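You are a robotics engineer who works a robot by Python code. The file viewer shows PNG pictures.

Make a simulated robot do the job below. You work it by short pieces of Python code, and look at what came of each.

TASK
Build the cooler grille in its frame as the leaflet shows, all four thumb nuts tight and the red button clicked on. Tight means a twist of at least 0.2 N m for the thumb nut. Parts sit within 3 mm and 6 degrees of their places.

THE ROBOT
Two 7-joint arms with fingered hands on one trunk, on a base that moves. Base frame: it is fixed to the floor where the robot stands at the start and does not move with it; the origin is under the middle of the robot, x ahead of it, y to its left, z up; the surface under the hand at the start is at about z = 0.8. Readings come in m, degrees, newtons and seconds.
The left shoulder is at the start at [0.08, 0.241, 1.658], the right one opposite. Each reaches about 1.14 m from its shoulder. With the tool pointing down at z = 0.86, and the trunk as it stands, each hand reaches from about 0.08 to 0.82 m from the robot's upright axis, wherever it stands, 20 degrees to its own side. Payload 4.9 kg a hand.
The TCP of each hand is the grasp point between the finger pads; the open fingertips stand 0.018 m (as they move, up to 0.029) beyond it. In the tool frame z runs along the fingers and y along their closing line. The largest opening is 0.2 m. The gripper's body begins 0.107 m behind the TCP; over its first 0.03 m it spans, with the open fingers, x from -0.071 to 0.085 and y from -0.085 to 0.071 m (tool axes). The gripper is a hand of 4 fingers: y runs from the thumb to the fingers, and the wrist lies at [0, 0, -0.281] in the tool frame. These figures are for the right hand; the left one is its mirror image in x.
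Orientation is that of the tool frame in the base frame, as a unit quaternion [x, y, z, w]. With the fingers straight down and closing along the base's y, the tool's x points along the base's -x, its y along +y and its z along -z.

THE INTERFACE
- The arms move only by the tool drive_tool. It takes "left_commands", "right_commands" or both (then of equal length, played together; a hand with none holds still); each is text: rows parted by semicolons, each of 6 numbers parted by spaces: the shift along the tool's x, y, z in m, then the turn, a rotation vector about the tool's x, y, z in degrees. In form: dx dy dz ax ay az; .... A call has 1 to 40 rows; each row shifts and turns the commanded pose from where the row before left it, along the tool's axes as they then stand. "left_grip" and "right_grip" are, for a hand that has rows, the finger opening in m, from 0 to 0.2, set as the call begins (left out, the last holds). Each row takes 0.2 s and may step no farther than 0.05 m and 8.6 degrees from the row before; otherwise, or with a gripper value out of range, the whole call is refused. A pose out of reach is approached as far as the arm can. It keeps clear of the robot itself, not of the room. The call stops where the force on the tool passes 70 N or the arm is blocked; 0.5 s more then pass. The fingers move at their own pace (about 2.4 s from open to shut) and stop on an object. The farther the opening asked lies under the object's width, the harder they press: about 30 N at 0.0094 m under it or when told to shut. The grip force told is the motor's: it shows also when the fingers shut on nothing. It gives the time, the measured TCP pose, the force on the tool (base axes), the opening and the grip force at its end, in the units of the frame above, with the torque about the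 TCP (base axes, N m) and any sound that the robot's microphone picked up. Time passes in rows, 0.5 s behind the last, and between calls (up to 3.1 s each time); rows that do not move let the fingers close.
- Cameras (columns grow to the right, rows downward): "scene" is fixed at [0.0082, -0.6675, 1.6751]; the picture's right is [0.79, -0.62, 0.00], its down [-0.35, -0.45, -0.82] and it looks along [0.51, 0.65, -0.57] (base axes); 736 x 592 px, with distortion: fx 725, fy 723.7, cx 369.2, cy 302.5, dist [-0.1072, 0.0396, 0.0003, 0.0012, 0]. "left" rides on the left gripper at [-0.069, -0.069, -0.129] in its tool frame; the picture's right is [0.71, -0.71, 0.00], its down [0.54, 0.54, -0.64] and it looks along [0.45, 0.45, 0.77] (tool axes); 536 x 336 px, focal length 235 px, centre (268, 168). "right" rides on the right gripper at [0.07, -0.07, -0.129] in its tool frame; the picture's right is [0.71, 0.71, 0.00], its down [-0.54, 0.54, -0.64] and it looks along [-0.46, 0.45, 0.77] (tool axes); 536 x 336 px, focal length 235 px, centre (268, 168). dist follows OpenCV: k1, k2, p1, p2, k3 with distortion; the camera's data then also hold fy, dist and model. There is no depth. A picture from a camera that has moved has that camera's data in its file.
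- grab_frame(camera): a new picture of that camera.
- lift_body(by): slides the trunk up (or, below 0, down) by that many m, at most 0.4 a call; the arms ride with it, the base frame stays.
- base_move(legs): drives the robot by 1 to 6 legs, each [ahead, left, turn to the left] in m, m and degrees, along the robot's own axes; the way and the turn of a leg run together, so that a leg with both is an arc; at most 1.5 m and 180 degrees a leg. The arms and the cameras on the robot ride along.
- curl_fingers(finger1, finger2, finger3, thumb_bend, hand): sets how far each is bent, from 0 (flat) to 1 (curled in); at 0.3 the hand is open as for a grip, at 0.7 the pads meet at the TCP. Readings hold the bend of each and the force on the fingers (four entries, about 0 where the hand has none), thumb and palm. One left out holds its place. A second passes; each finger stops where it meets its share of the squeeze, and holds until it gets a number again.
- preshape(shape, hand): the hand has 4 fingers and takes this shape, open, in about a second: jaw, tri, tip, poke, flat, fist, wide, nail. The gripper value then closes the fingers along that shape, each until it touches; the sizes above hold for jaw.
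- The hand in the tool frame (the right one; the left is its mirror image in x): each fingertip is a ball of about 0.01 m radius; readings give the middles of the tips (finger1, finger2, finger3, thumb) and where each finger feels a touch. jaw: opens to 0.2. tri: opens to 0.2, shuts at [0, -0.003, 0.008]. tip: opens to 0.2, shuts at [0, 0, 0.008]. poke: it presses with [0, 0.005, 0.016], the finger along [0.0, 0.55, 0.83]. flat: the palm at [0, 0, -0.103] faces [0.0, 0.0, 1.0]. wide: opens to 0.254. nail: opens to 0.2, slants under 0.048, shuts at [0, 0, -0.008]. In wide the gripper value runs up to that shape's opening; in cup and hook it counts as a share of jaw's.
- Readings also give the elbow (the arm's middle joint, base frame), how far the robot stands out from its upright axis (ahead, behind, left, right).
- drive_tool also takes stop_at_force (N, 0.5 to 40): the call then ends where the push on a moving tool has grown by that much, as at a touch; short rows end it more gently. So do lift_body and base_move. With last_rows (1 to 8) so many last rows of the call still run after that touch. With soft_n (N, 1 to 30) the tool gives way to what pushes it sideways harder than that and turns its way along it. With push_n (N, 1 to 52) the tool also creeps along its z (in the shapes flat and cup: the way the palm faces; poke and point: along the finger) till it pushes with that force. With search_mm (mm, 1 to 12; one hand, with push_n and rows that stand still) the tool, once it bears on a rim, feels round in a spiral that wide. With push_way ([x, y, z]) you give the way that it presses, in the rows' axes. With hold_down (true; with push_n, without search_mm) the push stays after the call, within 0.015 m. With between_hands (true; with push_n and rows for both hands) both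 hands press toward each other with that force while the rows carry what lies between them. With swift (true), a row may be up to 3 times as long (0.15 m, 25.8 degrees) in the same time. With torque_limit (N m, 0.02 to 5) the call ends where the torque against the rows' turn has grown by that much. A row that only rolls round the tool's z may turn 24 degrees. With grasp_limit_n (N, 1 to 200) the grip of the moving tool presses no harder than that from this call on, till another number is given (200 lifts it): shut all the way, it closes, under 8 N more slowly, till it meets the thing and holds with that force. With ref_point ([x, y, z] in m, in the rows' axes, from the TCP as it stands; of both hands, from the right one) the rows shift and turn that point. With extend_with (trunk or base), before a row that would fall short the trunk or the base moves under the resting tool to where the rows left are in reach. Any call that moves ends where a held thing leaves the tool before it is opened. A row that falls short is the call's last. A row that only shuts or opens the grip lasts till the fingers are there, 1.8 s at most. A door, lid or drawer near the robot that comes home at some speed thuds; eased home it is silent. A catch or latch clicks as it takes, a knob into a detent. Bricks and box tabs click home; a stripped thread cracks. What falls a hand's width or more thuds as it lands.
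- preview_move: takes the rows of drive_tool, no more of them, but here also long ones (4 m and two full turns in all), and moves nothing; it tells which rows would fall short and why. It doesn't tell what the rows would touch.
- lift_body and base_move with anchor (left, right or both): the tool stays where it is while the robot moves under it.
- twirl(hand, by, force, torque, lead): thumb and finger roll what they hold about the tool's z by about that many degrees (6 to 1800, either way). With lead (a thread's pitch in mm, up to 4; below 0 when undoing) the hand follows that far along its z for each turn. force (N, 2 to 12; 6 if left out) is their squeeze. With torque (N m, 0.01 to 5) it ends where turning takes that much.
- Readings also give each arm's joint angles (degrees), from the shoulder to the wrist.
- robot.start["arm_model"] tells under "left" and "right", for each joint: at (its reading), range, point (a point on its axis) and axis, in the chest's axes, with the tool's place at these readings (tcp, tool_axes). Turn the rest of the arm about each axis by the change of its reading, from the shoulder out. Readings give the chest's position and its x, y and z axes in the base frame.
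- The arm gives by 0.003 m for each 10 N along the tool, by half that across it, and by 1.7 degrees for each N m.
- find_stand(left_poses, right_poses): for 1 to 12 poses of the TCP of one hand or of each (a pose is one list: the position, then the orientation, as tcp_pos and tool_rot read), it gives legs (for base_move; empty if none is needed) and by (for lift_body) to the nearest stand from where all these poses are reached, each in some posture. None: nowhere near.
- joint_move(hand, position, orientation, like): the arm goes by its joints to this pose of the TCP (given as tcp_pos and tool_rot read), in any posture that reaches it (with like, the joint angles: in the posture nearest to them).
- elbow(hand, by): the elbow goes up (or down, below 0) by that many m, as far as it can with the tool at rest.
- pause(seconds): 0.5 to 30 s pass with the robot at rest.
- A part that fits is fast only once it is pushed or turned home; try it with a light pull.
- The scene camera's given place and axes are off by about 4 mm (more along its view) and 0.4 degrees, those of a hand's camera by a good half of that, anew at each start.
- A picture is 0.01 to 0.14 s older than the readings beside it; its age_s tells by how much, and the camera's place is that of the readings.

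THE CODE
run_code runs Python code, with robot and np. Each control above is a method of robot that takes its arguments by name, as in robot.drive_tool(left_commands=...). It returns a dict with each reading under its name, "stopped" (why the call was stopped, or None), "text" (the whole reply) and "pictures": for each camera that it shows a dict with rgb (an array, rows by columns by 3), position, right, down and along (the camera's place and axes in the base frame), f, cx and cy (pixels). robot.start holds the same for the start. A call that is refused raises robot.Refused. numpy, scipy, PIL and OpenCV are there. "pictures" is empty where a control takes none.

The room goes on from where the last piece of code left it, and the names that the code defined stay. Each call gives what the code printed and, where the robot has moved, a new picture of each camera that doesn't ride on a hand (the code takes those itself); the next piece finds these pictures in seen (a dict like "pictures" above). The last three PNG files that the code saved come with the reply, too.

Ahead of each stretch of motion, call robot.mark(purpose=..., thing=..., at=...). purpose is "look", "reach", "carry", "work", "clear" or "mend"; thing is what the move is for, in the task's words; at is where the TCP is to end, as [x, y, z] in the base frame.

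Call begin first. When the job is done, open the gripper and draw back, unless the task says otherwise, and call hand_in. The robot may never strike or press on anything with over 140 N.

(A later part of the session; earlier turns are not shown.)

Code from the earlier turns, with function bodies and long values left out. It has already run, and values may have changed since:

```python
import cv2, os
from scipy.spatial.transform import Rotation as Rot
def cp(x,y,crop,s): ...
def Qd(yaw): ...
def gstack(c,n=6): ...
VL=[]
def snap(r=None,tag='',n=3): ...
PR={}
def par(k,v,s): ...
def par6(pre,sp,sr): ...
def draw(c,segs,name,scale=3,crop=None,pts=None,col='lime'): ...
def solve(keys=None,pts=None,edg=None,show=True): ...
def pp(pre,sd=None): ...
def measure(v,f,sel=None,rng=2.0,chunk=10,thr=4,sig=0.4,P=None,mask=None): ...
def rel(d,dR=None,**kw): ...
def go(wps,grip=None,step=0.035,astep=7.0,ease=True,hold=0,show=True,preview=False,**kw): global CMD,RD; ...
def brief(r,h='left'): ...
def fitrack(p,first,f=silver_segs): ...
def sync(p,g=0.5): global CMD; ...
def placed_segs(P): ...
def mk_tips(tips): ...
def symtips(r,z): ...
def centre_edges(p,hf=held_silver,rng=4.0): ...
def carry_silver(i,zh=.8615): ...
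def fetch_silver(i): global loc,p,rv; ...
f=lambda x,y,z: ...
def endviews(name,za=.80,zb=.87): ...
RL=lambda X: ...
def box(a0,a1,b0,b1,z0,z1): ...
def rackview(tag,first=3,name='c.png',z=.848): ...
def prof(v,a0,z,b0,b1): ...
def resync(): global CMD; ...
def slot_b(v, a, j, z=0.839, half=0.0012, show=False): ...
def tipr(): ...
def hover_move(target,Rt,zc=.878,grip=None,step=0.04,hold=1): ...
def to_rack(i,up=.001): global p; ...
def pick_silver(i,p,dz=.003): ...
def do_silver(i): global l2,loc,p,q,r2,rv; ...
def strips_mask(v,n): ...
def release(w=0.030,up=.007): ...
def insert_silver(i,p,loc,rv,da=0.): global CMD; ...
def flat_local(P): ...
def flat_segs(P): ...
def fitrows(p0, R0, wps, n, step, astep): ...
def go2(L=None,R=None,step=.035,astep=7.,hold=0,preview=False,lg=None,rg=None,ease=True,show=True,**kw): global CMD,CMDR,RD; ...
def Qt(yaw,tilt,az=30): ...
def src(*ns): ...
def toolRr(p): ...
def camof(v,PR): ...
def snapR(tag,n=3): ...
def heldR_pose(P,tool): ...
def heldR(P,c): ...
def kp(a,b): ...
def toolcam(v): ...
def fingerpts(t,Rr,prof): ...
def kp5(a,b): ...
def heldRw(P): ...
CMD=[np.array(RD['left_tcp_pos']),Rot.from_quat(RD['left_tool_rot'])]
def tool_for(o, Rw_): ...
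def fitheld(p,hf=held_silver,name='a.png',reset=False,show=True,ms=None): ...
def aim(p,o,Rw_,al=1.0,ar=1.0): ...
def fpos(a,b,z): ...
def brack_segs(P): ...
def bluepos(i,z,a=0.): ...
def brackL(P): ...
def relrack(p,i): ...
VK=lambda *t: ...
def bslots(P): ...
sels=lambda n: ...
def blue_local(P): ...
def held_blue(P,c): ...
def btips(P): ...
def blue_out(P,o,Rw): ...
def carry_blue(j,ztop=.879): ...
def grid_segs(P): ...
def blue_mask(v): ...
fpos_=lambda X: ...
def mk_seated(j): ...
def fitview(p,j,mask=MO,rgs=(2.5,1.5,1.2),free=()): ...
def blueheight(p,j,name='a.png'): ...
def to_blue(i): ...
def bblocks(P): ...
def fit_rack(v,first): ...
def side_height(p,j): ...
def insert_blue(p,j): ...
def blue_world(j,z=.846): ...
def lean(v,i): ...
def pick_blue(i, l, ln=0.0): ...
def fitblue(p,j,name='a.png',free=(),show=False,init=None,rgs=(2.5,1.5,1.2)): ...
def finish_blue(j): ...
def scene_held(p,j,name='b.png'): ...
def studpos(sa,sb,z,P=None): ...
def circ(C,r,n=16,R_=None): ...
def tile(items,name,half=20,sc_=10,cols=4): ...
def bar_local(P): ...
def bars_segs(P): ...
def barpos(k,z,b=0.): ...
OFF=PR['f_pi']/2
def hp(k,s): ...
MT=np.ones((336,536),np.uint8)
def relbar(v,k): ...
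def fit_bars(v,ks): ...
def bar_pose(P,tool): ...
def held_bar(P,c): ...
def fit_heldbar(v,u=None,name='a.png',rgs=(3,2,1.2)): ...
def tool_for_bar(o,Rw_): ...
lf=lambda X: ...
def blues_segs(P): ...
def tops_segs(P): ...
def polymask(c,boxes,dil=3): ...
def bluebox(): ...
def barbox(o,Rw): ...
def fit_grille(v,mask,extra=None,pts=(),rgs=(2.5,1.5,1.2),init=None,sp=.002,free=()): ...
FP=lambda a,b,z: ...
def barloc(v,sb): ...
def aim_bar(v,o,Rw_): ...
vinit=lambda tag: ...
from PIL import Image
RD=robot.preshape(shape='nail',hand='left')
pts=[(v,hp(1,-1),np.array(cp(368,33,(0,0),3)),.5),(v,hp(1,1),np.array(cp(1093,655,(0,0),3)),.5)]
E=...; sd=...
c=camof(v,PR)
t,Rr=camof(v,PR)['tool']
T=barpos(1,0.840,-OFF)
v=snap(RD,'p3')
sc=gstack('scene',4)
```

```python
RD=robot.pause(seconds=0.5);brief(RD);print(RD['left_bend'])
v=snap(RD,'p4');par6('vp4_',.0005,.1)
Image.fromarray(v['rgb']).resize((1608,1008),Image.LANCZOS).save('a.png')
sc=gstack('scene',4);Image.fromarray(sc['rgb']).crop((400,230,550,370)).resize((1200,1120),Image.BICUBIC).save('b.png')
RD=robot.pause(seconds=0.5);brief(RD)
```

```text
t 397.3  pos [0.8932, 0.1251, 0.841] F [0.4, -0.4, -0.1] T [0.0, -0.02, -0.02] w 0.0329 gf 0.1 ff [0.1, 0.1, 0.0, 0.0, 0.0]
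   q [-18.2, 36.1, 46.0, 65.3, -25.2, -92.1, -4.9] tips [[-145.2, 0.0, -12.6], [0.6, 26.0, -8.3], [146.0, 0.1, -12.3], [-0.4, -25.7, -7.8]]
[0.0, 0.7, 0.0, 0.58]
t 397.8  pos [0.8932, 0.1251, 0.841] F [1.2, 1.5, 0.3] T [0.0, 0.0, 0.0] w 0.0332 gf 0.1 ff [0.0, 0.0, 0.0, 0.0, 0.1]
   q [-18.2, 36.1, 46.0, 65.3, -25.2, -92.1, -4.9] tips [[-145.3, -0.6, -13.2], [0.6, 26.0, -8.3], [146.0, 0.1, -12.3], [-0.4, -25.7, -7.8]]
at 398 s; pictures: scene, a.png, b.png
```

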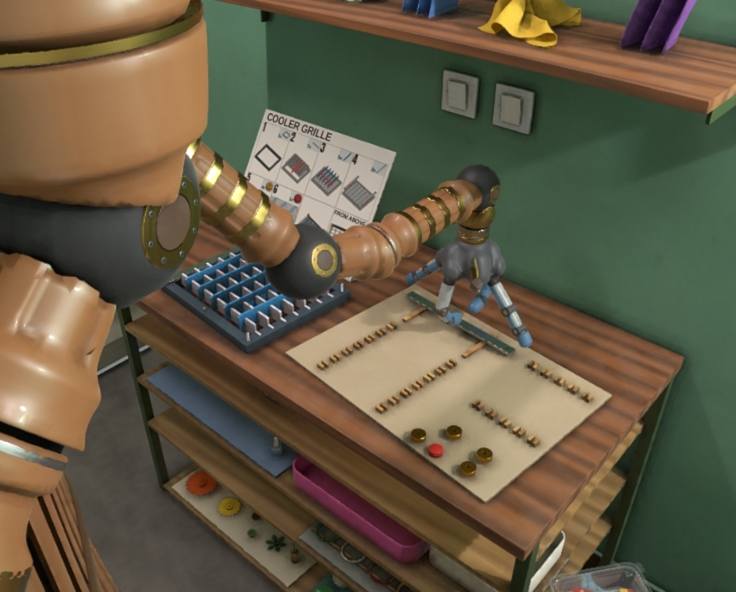

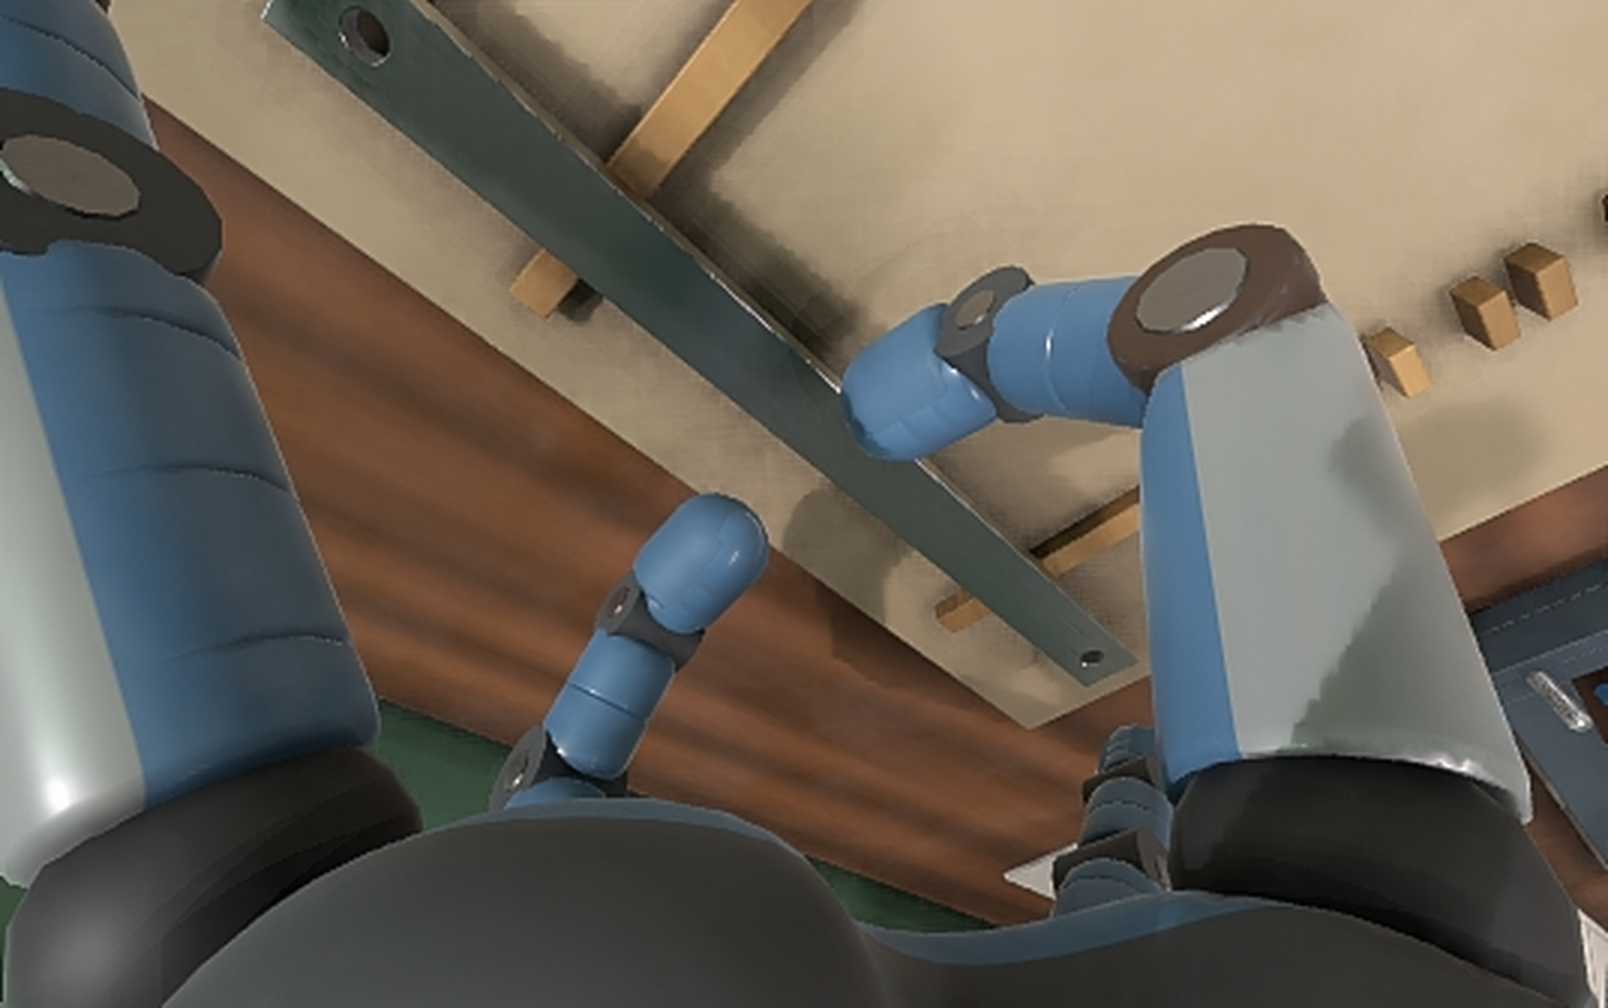

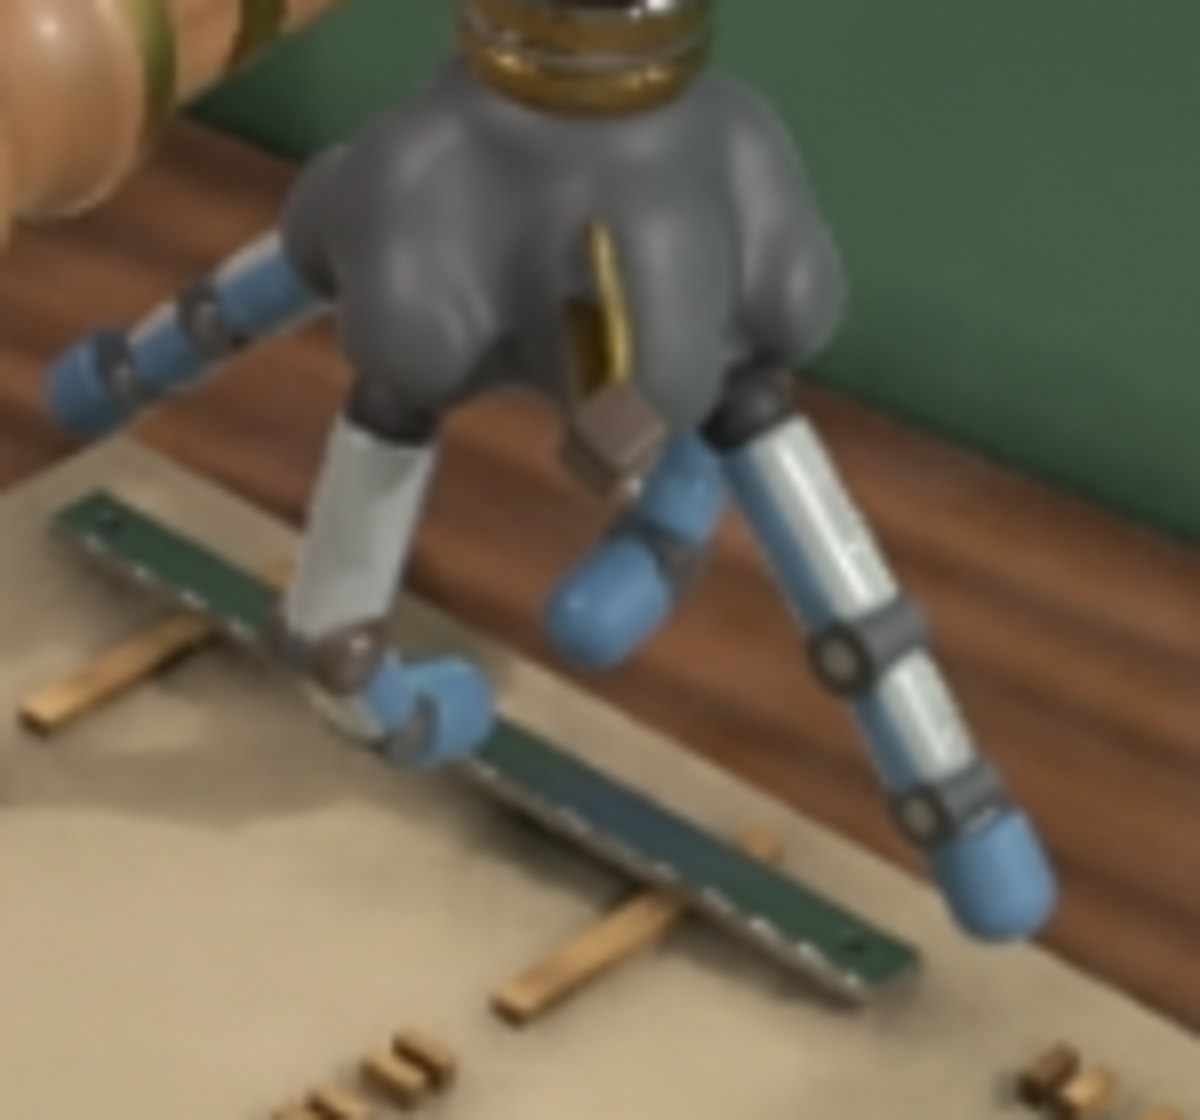

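```python
def ballsegs(c,C,r,n=24):
    d=C-c['position'];L=np.linalg.norm(d);d=d/L;a=np.cross(d,[0,0,1.]);a/=np.linalg.norm(a);b=np.cross(d,a)
    cc=C-d*r*r/L;rr=r*np.sqrt(1-(r/L)**2);th=np.linspace(0,2*np.pi,n+1);P=cc+rr*(np.cos(th)[:,None]*a+np.sin(th)[:,None]*b)
    return np.stack([P[:-1],P[1:]],1)
c=camof(v,PR);t,Rr=c['tool'];tp=t+Rr.apply(np.array(RD['left_fingertips']))
draw(c,np.concatenate([ballsegs(c,tp[1],.010),ballsegs(c,tp[3],.010)]),'a.png',8,(190,70,370,240))
print([(k,round(PR[k],4)) for k in PR if k.startswith(('lc_','j_','hc_','c_'))])
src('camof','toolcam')
print([ (p['tag'],p['rd']['left_tcp_pos'] if p['rd'] else None) for p in VL[-30:]])
```

```text
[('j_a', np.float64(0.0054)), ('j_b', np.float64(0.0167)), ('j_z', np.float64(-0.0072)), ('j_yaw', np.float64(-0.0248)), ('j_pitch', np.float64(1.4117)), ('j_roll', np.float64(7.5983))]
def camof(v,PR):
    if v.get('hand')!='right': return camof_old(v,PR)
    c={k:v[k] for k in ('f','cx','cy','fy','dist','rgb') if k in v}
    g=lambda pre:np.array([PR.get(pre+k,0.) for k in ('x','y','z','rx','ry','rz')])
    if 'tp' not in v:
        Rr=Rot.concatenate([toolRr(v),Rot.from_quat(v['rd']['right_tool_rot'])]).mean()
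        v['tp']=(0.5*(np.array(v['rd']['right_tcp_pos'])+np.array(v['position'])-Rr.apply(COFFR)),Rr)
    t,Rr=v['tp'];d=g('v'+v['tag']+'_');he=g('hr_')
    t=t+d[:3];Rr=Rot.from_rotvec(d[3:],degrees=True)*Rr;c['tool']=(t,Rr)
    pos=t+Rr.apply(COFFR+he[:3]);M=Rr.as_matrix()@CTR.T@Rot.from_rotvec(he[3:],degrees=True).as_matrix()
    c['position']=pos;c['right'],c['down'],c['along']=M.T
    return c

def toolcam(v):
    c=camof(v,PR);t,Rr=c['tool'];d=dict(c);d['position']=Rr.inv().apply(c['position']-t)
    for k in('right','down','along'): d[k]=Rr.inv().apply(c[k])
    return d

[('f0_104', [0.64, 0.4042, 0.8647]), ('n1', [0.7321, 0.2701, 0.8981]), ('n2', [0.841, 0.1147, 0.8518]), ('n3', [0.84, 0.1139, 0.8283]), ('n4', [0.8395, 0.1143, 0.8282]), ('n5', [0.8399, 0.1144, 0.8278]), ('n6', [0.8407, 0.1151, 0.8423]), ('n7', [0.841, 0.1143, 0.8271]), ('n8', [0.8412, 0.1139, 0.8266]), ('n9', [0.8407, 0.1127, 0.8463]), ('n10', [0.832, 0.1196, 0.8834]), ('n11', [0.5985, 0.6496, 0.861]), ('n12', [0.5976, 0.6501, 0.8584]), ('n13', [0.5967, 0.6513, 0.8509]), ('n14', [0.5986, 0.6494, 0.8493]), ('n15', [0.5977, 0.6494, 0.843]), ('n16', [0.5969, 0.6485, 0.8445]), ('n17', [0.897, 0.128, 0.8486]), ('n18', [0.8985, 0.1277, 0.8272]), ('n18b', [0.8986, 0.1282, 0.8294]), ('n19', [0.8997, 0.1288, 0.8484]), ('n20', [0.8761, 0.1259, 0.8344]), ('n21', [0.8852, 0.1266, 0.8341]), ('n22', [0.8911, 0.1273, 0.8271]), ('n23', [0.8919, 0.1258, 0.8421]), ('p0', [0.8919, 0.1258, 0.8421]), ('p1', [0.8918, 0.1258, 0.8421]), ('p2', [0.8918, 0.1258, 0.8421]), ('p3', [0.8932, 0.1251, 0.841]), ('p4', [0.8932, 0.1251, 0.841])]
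at 398 s; pictures: a.png
```

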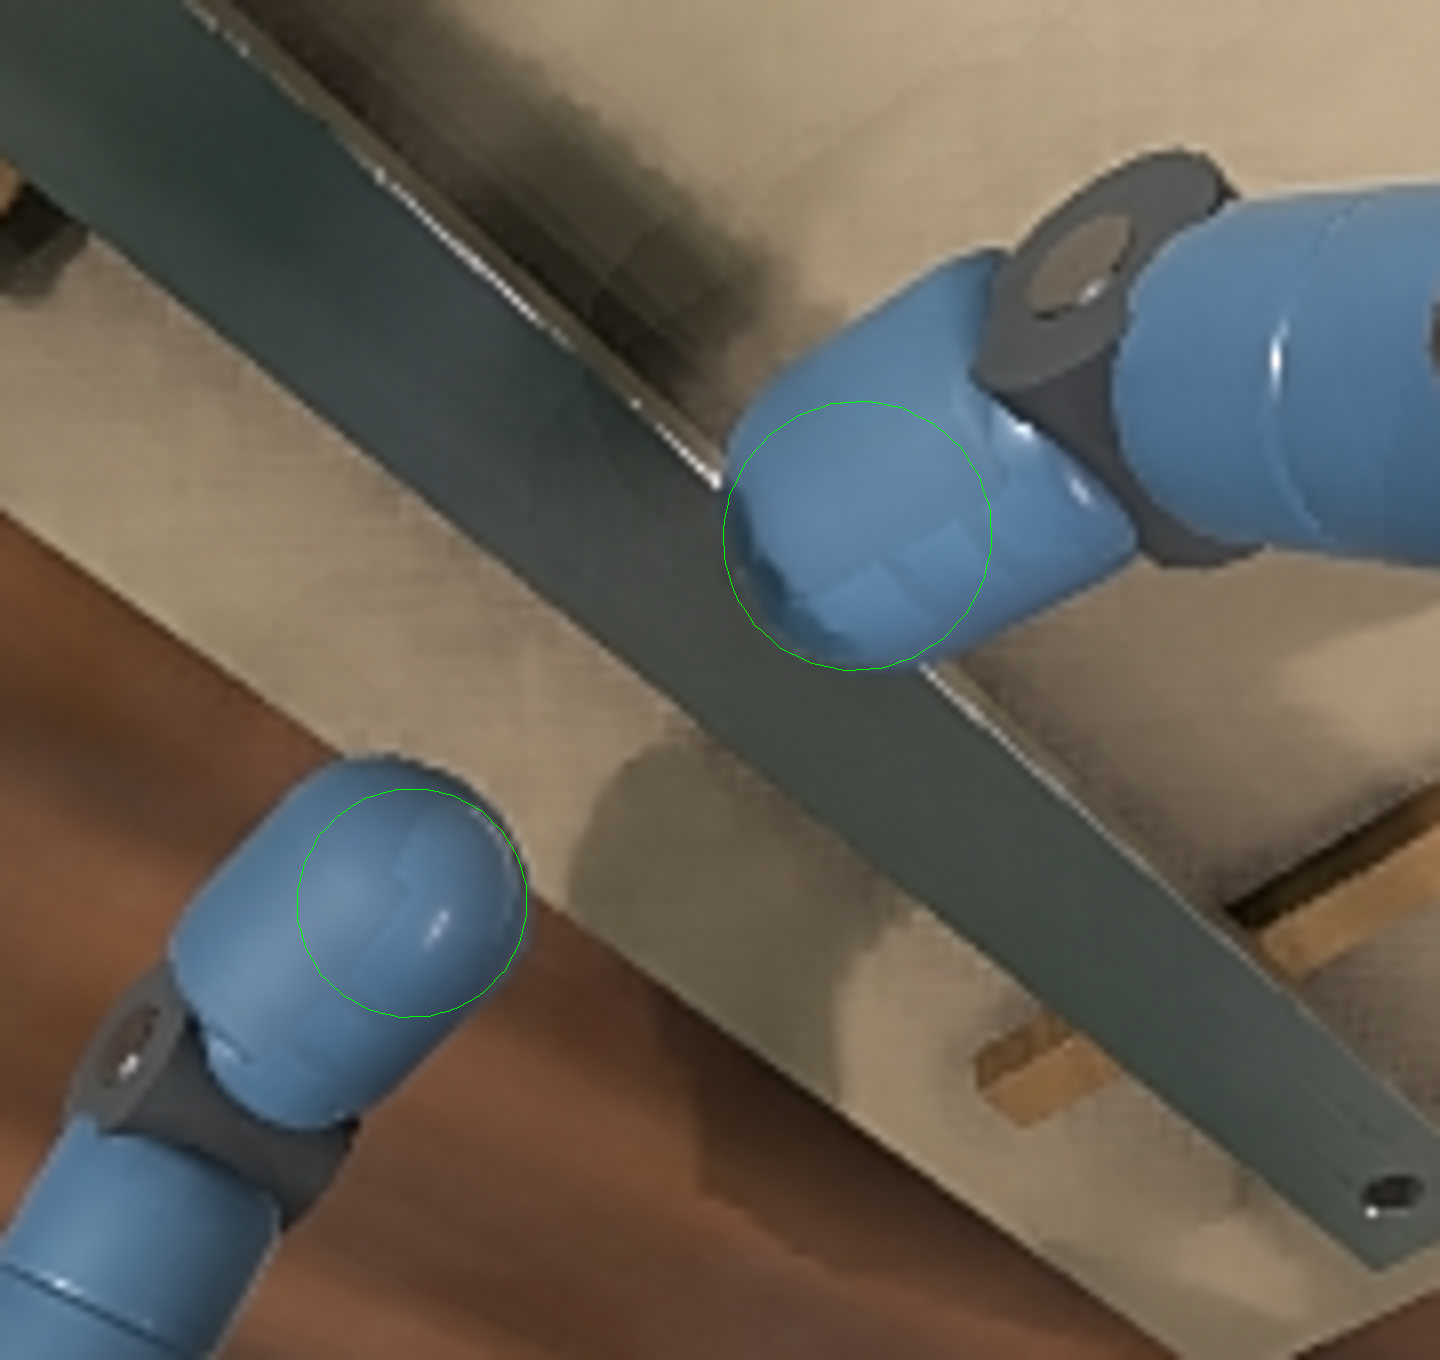

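```python
for p in VL[-29:-5]:
    r=p['rd']
    if not r: continue
    print(p['tag'],r['time_s'],'z',r['left_tcp_pos'][2],r['left_shape'],'F',r['left_ft_force'],'gf',r['left_grip_force'],'ff',r['left_finger forces'],'bend',r['left_bend'])
    print('      tips',(np.array(r['left_fingertips'])*1e3).round(1).tolist(),[l for l in r['text'].split('\n') if 'touch' in l])
```

```text
n1 335.9 z 0.8981 tip F [0.1, 0.0, 0.4] gf 0.1 ff [0.0, 0.0, 0.1, 0.1, 0.0, 0.0] bend [0.0, 0.31, 0.12, 0.32]
      tips [[-139.4, 0.5, -8.2], [0.2, 107.8, 8.4], [135.7, 0.5, -4.7], [-0.7, -109.0, 9.3]] []
n2 339.3 z 0.8518 tip F [0.5, -0.7, -0.7] gf 0.1 ff [0.0, 0.0, 0.0, 0.0, 0.0, 0.0] bend [0.0, 0.68, 0.0, 0.63]
      tips [[-141.3, 0.4, -9.4], [-0.9, 18.0, 5.3], [142.5, 0.4, -10.6], [0.2, -23.6, 6.3]] []
n3 341.6 z 0.8283 tip F [0.5, 0.0, 1.0] gf 0.1 ff [0.0, 0.6, 0.1, 0.0, 0.1, 0.1] bend [0.0, 0.62, 0.0, 0.62]
      tips [[-145.9, 1.2, -13.3], [-0.2, 29.3, 8.1], [146.0, 0.1, -12.4], [-0.5, -28.7, 7.8]] ['left_touch: [-, [0.0009, 0.0265, 0.0208], -, -]']
n4 343.7 z 0.8282 tip F [-0.5, -0.5, 2.5] gf 7.0 ff [3.4, 5.9, 3.1, 0.0, 5.7, 0.0] bend [0.18, 0.67, 0.16, 0.67]
      tips [[-127.8, 0.6, 0.6], [0.1, 17.7, 8.0], [129.4, -0.2, -0.6], [0.7, -17.4, 8.1]] ['left_touch: [[-0.1233, 0.0, 0.006], [-0.0003, 0.0115, 0.0083], [0.1301, -0.0006, 0.0074], [-0.0008, -0.0096, 0.0078]]']
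n5 344.6 z 0.8278 fingers F [-0.2, -0.2, 2.4] gf 7.7 ff [0.0, 5.9, 0.0, 0.0, 9.3, 0.0] bend [0.12, 0.67, 0.11, 0.67]
      tips [[-134.2, -0.3, -4.3], [0.1, 17.7, 8.0], [137.8, -0.2, -7.0], [-0.2, -18.1, 8.4]] ['left_touch: [-, [0.0, 0.0111, 0.0087], -, [0.0001, -0.0143, 0.0117]]']
n6 346.7 z 0.8423 fingers F [0.4, -0.6, -0.9] gf 5.2 ff [0.0, 5.1, 0.0, 0.1, 5.1, 0.0] bend [0.1, 0.67, 0.08, 0.66]
      tips [[-137.8, 0.3, -7.0], [0.1, 18.2, 6.7], [139.2, -0.1, -7.7], [-0.2, -18.6, 8.2]] ['left_touch: [-, [0.0001, 0.0102, 0.0081], -, [-0.0003, -0.0103, 0.0074]]']
n7 349.1 z 0.8271 fingers F [-2.5, -0.2, 5.0] gf 6.1 ff [0.1, 5.0, 0.0, 0.0, 7.7, 0.0] bend [0.12, 0.66, 0.08, 0.68]
      tips [[-135.8, 0.9, -5.8], [0.9, 18.6, 9.0], [139.2, -0.1, -7.7], [1.1, -16.9, 9.5]] ['left_touch: [-, [0.0003, 0.0111, 0.0108], -, [0.0002, -0.0125, 0.013]]']
n8 350.0 z 0.8266 fingers F [-1.1, -0.3, 3.6] gf 10.2 ff [0.2, 11.5, 0.0, 0.0, 8.3, 0.0] bend [0.18, 0.66, 0.08, 0.68]
      tips [[-128.2, -0.3, -1.0], [0.0, 19.4, 9.2], [139.2, -0.1, -7.7], [-0.2, -16.7, 7.7]] ['left_touch: [-, [0.0005, 0.0149, 0.0122], -, [0.0005, -0.0082, 0.0079]]']
n9 352.1 z 0.8463 fingers F [-0.3, -0.8, -0.9] gf 7.0 ff [0.1, 6.7, 0.0, 0.0, 6.6, 0.0] bend [0.2, 0.65, 0.08, 0.68]
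      tips [[-125.2, 0.3, 0.5], [0.9, 21.6, 10.5], [139.2, -0.1, -7.7], [-0.2, -13.9, 6.8]] ['left_touch: [-, [0.0004, 0.0144, 0.0086], -, [-0.0001, -0.006, 0.0082]]']
n10 353.4 z 0.8834 fingers F [-1.1, 0.4, -1.1] gf 6.5 ff [0.0, 6.6, 0.0, 0.1, 6.6, 0.0] bend [0.2, 0.64, 0.08, 0.68]
      tips [[-125.2, 0.3, 0.5], [0.9, 21.6, 10.5], [139.2, -0.1, -7.7], [-0.2, -13.9, 6.8]] ['left_touch: [-, [-0.0004, 0.0153, 0.0092], -, [-0.0001, -0.0062, 0.0082]]']
n11 360.7 z 0.861 fingers F [-0.4, -0.2, -1.1] gf 6.6 ff [0.2, 6.7, 0.1, 0.0, 6.7, 0.0] bend [0.2, 0.64, 0.08, 0.68]
      tips [[-125.2, 0.3, 0.5], [0.9, 21.6, 10.5], [139.2, -0.1, -7.7], [-0.2, -13.9, 6.8]] ['left_touch: [-, [0.0003, 0.0146, 0.0091], -, [-0.0001, -0.0058, 0.0081]]']
n12 361.6 z 0.8584 fingers F [0.1, -1.0, -0.1] gf 7.1 ff [0.2, 6.8, 0.1, 0.1, 6.8, 0.1] bend [0.2, 0.64, 0.08, 0.68]
      tips [[-125.2, 0.3, 0.5], [0.9, 21.6, 10.5], [139.2, -0.1, -7.7], [-0.2, -13.9, 6.8]] ['left_touch: [-, [-0.0005, 0.0152, 0.009], -, [-0.0006, -0.0061, 0.0086]]']
n13 363.5 z 0.8509 fingers F [-0.3, 0.6, 0.9] gf 7.2 ff [0.0, 6.8, 1.4, 0.1, 6.8, 0.1] bend [0.21, 0.64, 0.03, 0.68]
      tips [[-122.3, 0.5, 1.1], [0.6, 22.3, 10.3], [139.2, -0.1, -7.7], [-0.2, -13.9, 6.8]] ['left_touch: [-, [-0.0007, 0.0148, 0.0093], [0.1398, -0.0009, 0.0005], [-0.0006, -0.0061, 0.007]]']
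n14 364.3 z 0.8493 fingers F [0.8, -0.6, -1.0] gf 7.2 ff [0.2, 6.7, 0.0, 0.0, 6.8, 0.1] bend [0.21, 0.64, 0.1, 0.68]
      tips [[-124.1, 0.3, 0.8], [-0.6, 22.1, 10.0], [137.6, -0.1, -7.5], [0.2, -12.4, 7.1]] ['left_touch: [-, [-0.0003, 0.0146, 0.0085], -, [-0.0006, -0.0065, 0.0084]]']
n15 366.3 z 0.843 fingers F [0.0, 1.6, -1.2] gf 7.8 ff [0.2, 6.4, 1.0, 0.0, 7.3, 0.1] bend [0.21, 0.64, 0.0, 0.68]
      tips [[-124.1, 0.3, 0.8], [0.9, 23.1, 9.6], [140.0, 0.3, -8.0], [0.2, -12.4, 7.1]] ['left_touch: [-, [0.0014, 0.016, 0.009], [0.1398, 0.0018, 0.0003], [-0.0001, -0.0051, 0.0081]]']
n16 367.6 z 0.8445 fingers F [-0.5, 0.0, 1.9] gf 1.6 ff [0.0, 0.0, 2.3, 0.1, 0.0, 0.0] bend [0.1, 0.61, 0.02, 0.62]
      tips [[-138.8, 0.1, -10.5], [0.3, 30.1, 10.3], [139.3, 0.3, -8.1], [-0.3, -27.9, 7.3]] ['left_touch: [-, -, [0.141, 0.0035, -0.0001], -]']
n17 374.1 z 0.8486 fingers F [0.0, 0.0, 0.4] gf 0.1 ff [0.0, 0.0, 0.1, 0.1, 0.1, 0.0] bend [0.02, 0.61, 0.05, 0.59]
      tips [[-139.8, 0.7, -9.4], [0.0, 32.4, 7.5], [140.4, 0.5, -10.2], [-0.1, -36.9, 8.2]] []
n18 377.5 z 0.8272 fingers F [0.7, 0.0, 1.1] gf 0.8 ff [0.1, 1.0, 0.1, 0.0, 0.3, 0.0] bend [0.18, 0.64, 0.05, 0.66]
      tips [[-127.6, -0.1, -1.3], [-0.6, 24.8, 7.8], [140.4, 0.5, -10.2], [0.1, -18.6, 7.7]] ['left_touch: [-, [-0.0001, 0.0223, 0.0189], -, -]']
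n18b 378.4 z 0.8294 fingers F [-1.9, 1.8, 4.6] gf 6.9 ff [0.1, 7.9, 0.0, 0.0, 5.2, 0.1] bend [0.18, 0.64, 0.05, 0.7]
      tips [[-127.6, -0.1, -1.3], [-0.9, 22.7, 9.9], [140.4, 0.5, -10.2], [0.1, -13.3, 9.7]] ['left_touch: [-, [-0.0006, 0.0183, 0.0156], -, [0.0, -0.0048, 0.0099]]']
n19 380.7 z 0.8484 fingers F [0.6, 0.0, -1.2] gf 3.4 ff [0.1, 3.4, 0.0, 0.0, 3.3, 0.0] bend [0.18, 0.61, 0.05, 0.7]
      tips [[-127.6, -0.1, -1.3], [-0.1, 29.5, 12.8], [140.4, 0.5, -10.2], [-0.3, -7.8, 8.0]] ['left_touch: [-, [0.0001, 0.0212, 0.0132], -, [0.0002, -0.0003, 0.0094]]']
n20 383.2 z 0.8344 fingers F [-0.2, -0.6, 2.4] gf 4.1 ff [0.0, 4.0, 0.0, 0.0, 4.6, 0.1] bend [0.18, 0.61, 0.05, 0.7]
      tips [[-127.6, -0.1, -1.3], [0.4, 29.6, 14.2], [140.4, 0.5, -10.2], [0.2, -6.8, 8.5]] ['left_touch: [-, [0.0, 0.0214, 0.0137], -, [-0.0006, -0.0002, 0.0099]]']
n21 384.9 z 0.8341 tip F [-0.2, 0.4, 0.4] gf 0.1 ff [0.1, 0.0, 0.0, 0.0, 0.0, 0.0] bend [0.0, 0.61, 0.0, 0.61]
      tips [[-147.0, 0.2, -13.7], [0.4, 31.6, 7.7], [147.1, 0.2, -14.2], [0.2, -30.9, 8.3]] []
n22 389.8 z 0.8271 tip F [-0.1, 0.9, 2.7] gf 7.3 ff [1.7, 5.5, 3.6, 0.1, 5.9, 0.0] bend [0.16, 0.67, 0.17, 0.66]
      tips [[-130.0, 0.0, 0.6], [0.1, 17.9, 8.3], [128.7, -0.3, 1.0], [-0.6, -18.9, 7.4]] ['left_touch: [[-0.1245, 0.0005, 0.0046], [0.0001, 0.0095, 0.0077], [0.1297, -0.0001, 0.0083], [0.0, -0.0109, 0.008]]']
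n23 392.6 z 0.8421 fingers F [-0.5, 0.2, 0.1] gf 0.0 ff [0.0, 0.0, 0.1, 0.0, 0.0, 0.0] bend [0.11, 0.71, 0.04, 0.67]
      tips [[-135.9, -0.6, -4.1], [0.0, 10.9, 4.1], [139.0, -0.7, -7.3], [-0.5, -11.9, 4.3]] []
at 398 s; pictures: none, as the robot has not moved
```

```python
for rg in(2,1.2):
    E=[measure(v,bars_segs,lambda n:n[2]=='1' and n[:2] in('s-','s+','e+','h-','h+'),rng=rg,thr=6,mask=MT)];sd=solve(VK('p4')[:6] if False else ['vp4_'+k for k in('x','y','z','rx','ry','rz')],[],E,show=False)
l,e=relbar(v,1);t,Rr=camof(v,PR)['tool']
RD=robot.preshape(shape='tip',hand='left')
T=barpos(1,0.8335,-OFF+.001)+np.r_[(CMD[0]-t)[:2],0]
Rc=Rot.from_rotvec(-e*.7,degrees=True)*CMD[1]
go([(np.r_[T[:2],0.8385],Rc)],grip=0.040,hold=8)
v=snap(RD,'p5');par6('vp5_',.001,.1);K6=lambda tag:['v'+tag+'_'+k for k in('x','y','z','rx','ry','rz')]
def fitb(v):
    par6('v'+v['tag']+'_',.001,.1)
    for rg in(3,2,1.2):
        E=[measure(v,bars_segs,lambda n:n[2]=='1' and n[:2] in('s-','s+','e+','h-'),rng=rg,thr=6,mask=MT)];sd=solve(K6(v['tag']),[],E,show=False)
    return E
E=fitb(v);l,e=relbar(v,1);draw(camof(v,PR),bars_segs(PR)[1],'a.png',4,(70,0,400,250),E[0][4])
```

```text
tool rel. bar mm [ 0.68  0.51 20.87] deg [0.04 0.18 0.12]
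t 401.1  pos [0.891, 0.1253, 0.8381] F [-0.1, 0.4, 0.0] T [0.01, 0.01, -0.02] w 0.0656 gf 0.0 ff [0.0, 0.0, 0.1, 0.0, 0.0]
   q [-18.2, 36.0, 46.1, 65.3, -25.1, -91.9, -4.9] tips [[-145.3, -0.6, -13.2], [0.3, 37.9, 9.2], [146.0, 0.1, -12.3], [0.0, -48.6, 7.8]]
   err mm [ 0.3  0.3 -0.4] deg [0.11 0.21 0.21]
tool rel. bar mm [-1.21  1.74 21.07] deg [0.09 0.12 0.22]
at 401 s; pictures: scene, a.png
```

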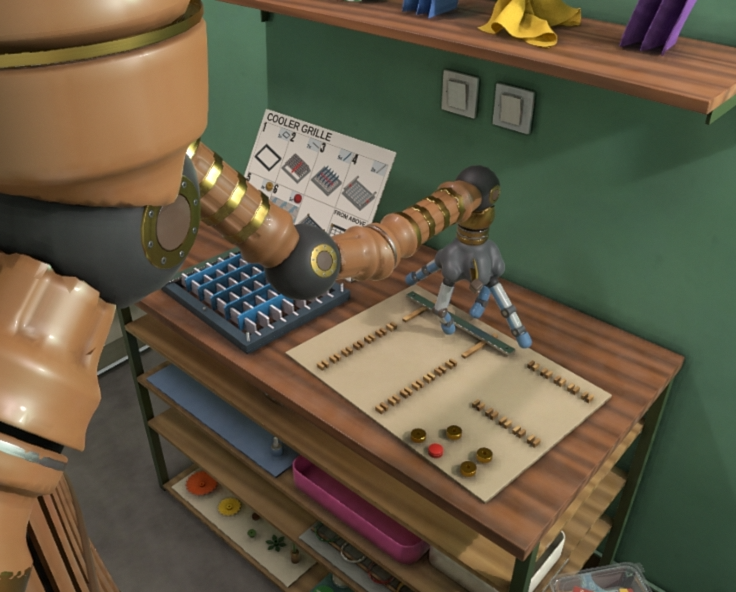

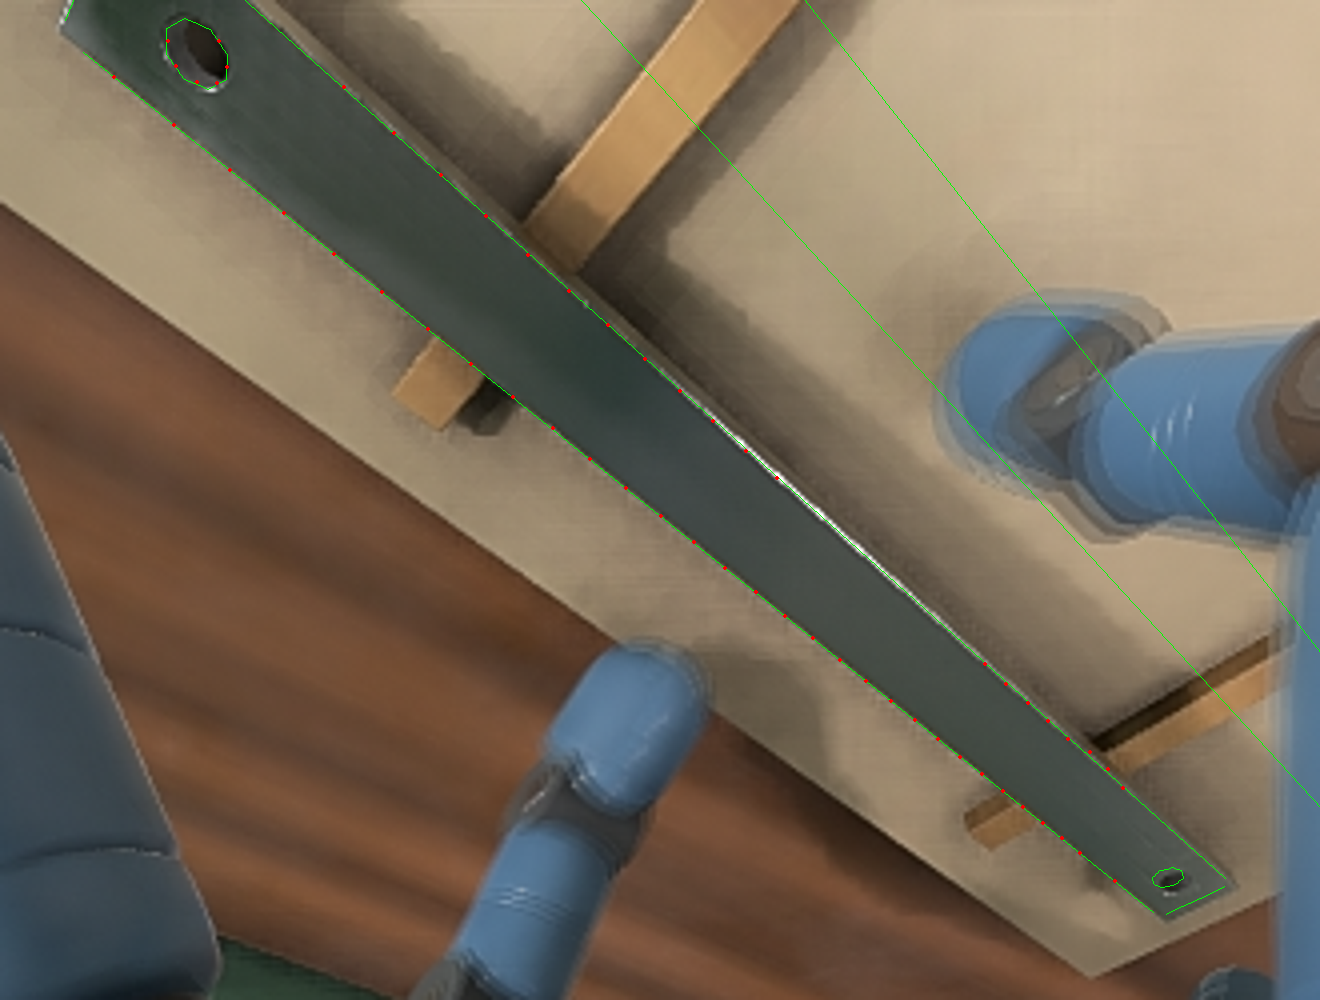

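```python
rel([0.0004,0.0005,-0.0115],step=.004,ease=False,stop_at_force=2.5)
v=snap(RD,'p6')
def fitb(v,mask=None):
    par6('v'+v['tag']+'_',.001,.1)
    for rg in(3,2,1.2):
        E=[measure(v,bars_segs,lambda n:n[2]=='1' and n[:2] in('s-','s+','e+','h-','h+'),rng=rg,thr=6,mask=MT if mask is None else mask)];sd=solve(K6(v['tag']),[],E,show=False)
    return E
E=fitb(v);l,e=relbar(v,1);draw(camof(v,PR),bars_segs(PR)[1],'a.png',4,(70,0,400,250),E[0][4])
```

```text
t 402.5  pos [0.8907, 0.1247, 0.8269] F [0.7, -0.3, -0.3] T [-0.04, 0.01, 0.03] w 0.0405 gf 0.1 ff [0.0, 0.1, 0.0, 0.1, 0.0]
   q [-17.7, 35.9, 46.0, 63.5, -25.0, -90.4, -4.6] tips [[-145.3, -0.6, -13.2], [0.9, 28.7, 8.6], [146.0, 0.1, -12.3], [0.7, -29.8, 7.9]]
   err mm [-0.4 -0.8 -0.1] deg [0.18 0.29 0.21]
tool rel. bar mm [-1.85  1.25  9.95] deg [0.08 0.18 0.23]
at 402 s; pictures: scene, a.png
```

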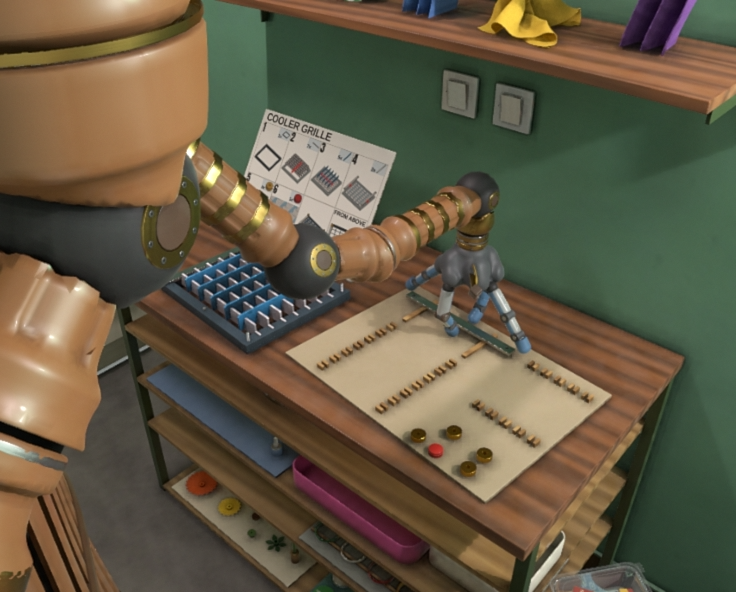

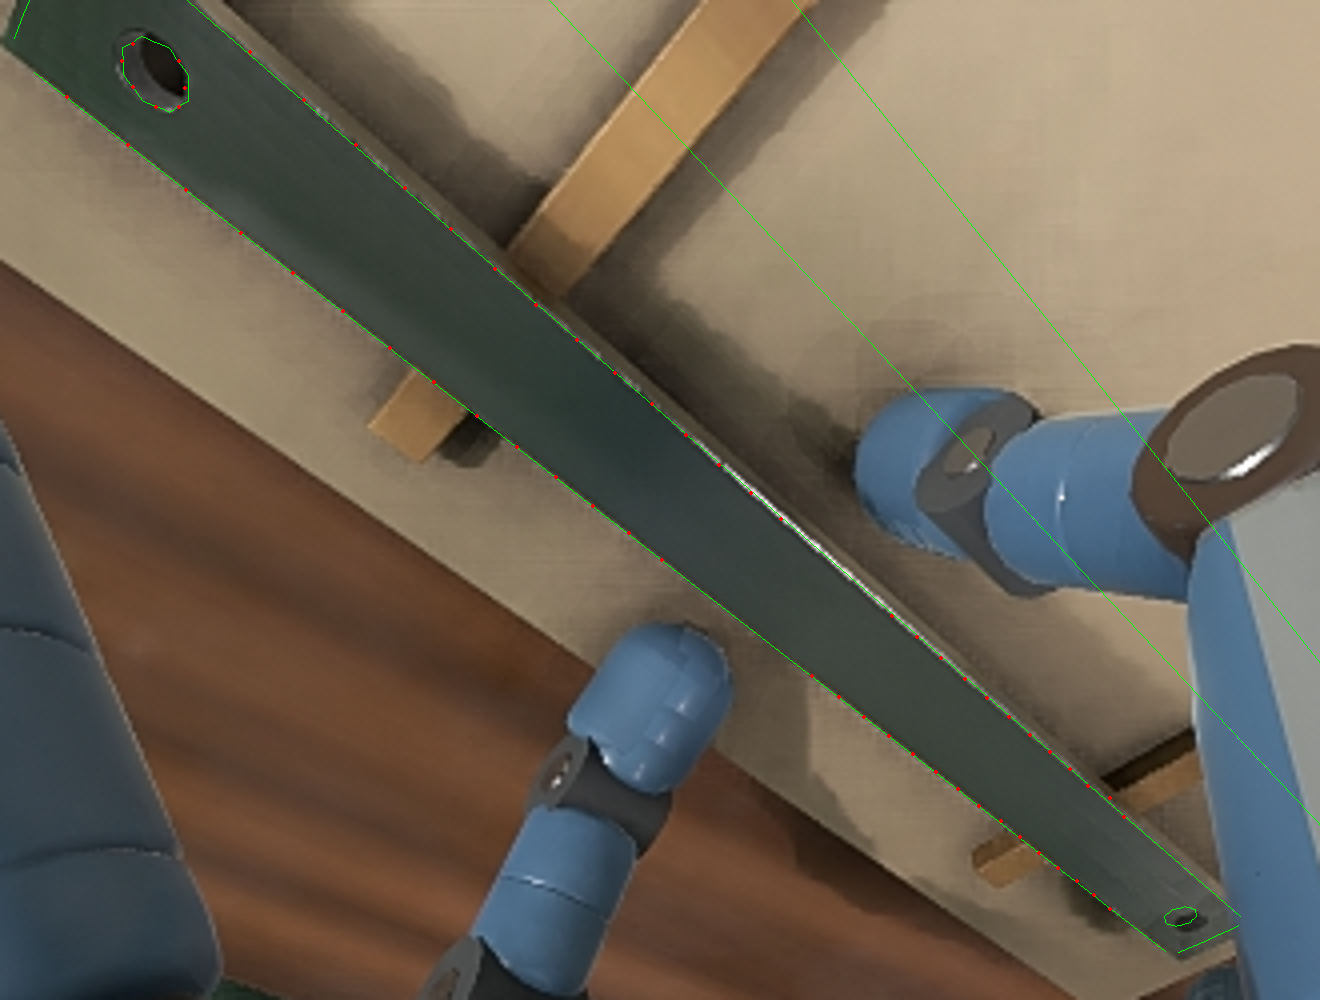

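```python
def fmask(v,d=5):
    im=v['rgb'].astype(int);m=((im[...,2]-im[...,0]>35)&(im[...,2]>90)).astype(np.uint8)
    return (1-cv2.dilate(m,np.ones((d,d),np.uint8))).astype(np.uint8)
par6('vp6_',.001,.1);par('vp6_z',0,.0004)
for k in K6('p6'): PR[k]=0.
m=fmask(v)
for rg in(3,2,1.2):
    E=[measure(v,bars_segs,lambda n:n[2]=='1' and n[:2] in('s-','s+','e+','e-','h-','h+'),rng=rg,thr=6,mask=m)];sd=solve(K6('p6'),[],E)
pp('vp6',sd);l,e=relbar(v,1);draw(camof(v,PR),bars_segs(PR)[1],'a.png',4,(60,0,400,250),E[0][4])
```

```text
edge p6 bars_segs 85 med|r| px 0.18
 edge p6 bars_segs 87 med|r| px 0.23
 edge p6 bars_segs 86 med|r| px 0.24
vp6_x=-0.0010(0.0001)  vp6_rx=-0.1705(0.0799)  vp6_y=0.0008(0.0001)  vp6_ry=-0.1034(0.0975)  vp6_z=0.0000(0.0002)  vp6_rz=0.1049(0.0461)
tool rel. bar mm [-0.96  0.76  8.22] deg [-0.03  0.11  0.16]
at 402 s; pictures: a.png
```

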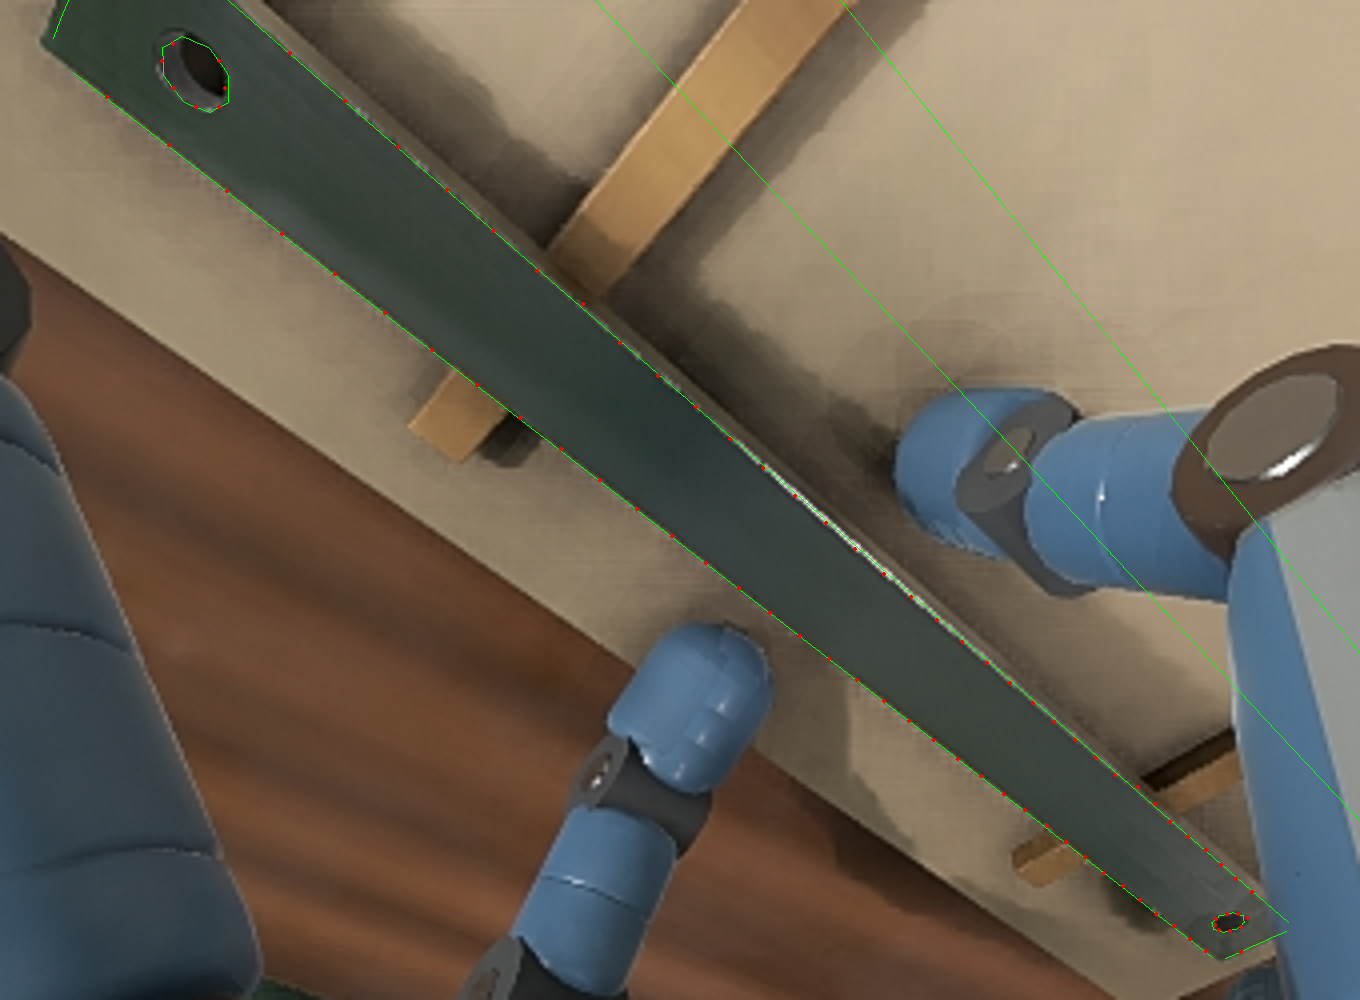

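```python
robot.mark(purpose='reach',thing='second flat bar',at=[0.891,0.125,0.826])
rel([0.0005,0,-0.0012],grip=0.016,hold=7,grasp_limit_n=7.5)
print(RD['left_bend'])
```

```text
t 404.1  pos [0.8912, 0.1243, 0.8271] F [-0.3, -0.8, 4.3] T [0.12, 0.01, -0.01] w 0.0232 gf 7.5 ff [3.4, 4.1, 3.3, 4.8, 0.1]
   q [-17.6, 36.0, 45.8, 63.3, -25.2, -90.2, -4.4] tips [[-128.9, 0.5, 0.2], [1.1, 17.1, 6.1], [129.2, -0.1, -1.0], [-0.1, -18.8, 7.6]]
   >> left_touch: [[-0.1239, 0.0005, 0.0067], [0.0001, 0.0109, 0.0061], [0.129, -0.0006, 0.0067], [0.0006, -0.0111, 0.0069]]
   err mm [-0.4 -1.2  1.3] deg [0.42 0.38 0.05]
[0.17, 0.68, 0.17, 0.65]
at 404 s; pictures: scene
```

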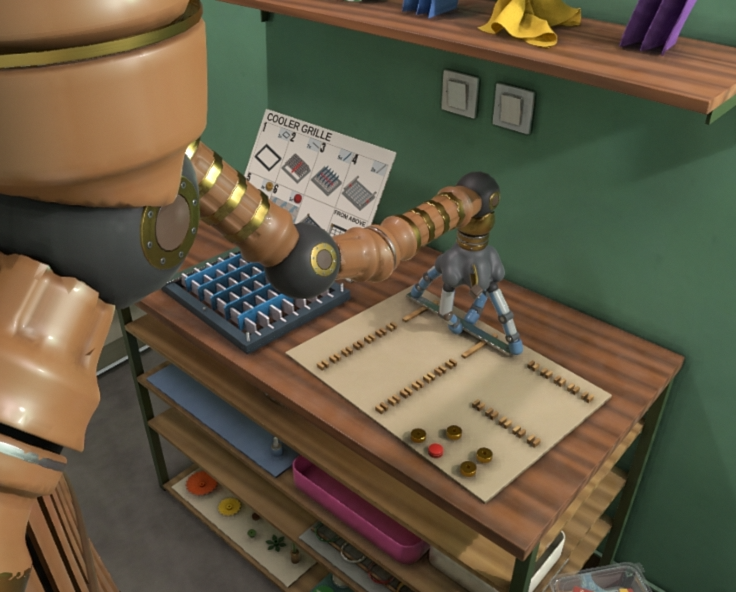

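```python
rel([0,0,0],hold=4,grasp_limit_n=4.8)
print(RD['left_bend'])
```

```text
t 405.2  pos [0.8928, 0.1272, 0.8285] F [-0.2, -1.0, 4.0] T [0.19, 0.02, -0.02] w 0.0225 gf 4.8 ff [2.6, 2.3, 3.1, 3.3, 0.1]
   q [-17.7, 36.0, 45.8, 63.3, -25.3, -90.3, -4.4] tips [[-128.9, 0.5, 0.2], [0.4, 18.2, 7.1], [128.0, -0.1, 0.4], [-0.1, -18.8, 7.6]]
   >> left_touch: [[-0.1243, -0.0002, 0.0064], [-0.0002, 0.0099, 0.0067], [0.1276, 0.0003, 0.0084], [-0.0002, -0.0107, 0.0065]]
   err mm [1.2 1.7 2.7] deg [0.51 0.31 0.05]
[0.17, 0.67, 0.18, 0.65]
at 405 s; pictures: scene
```

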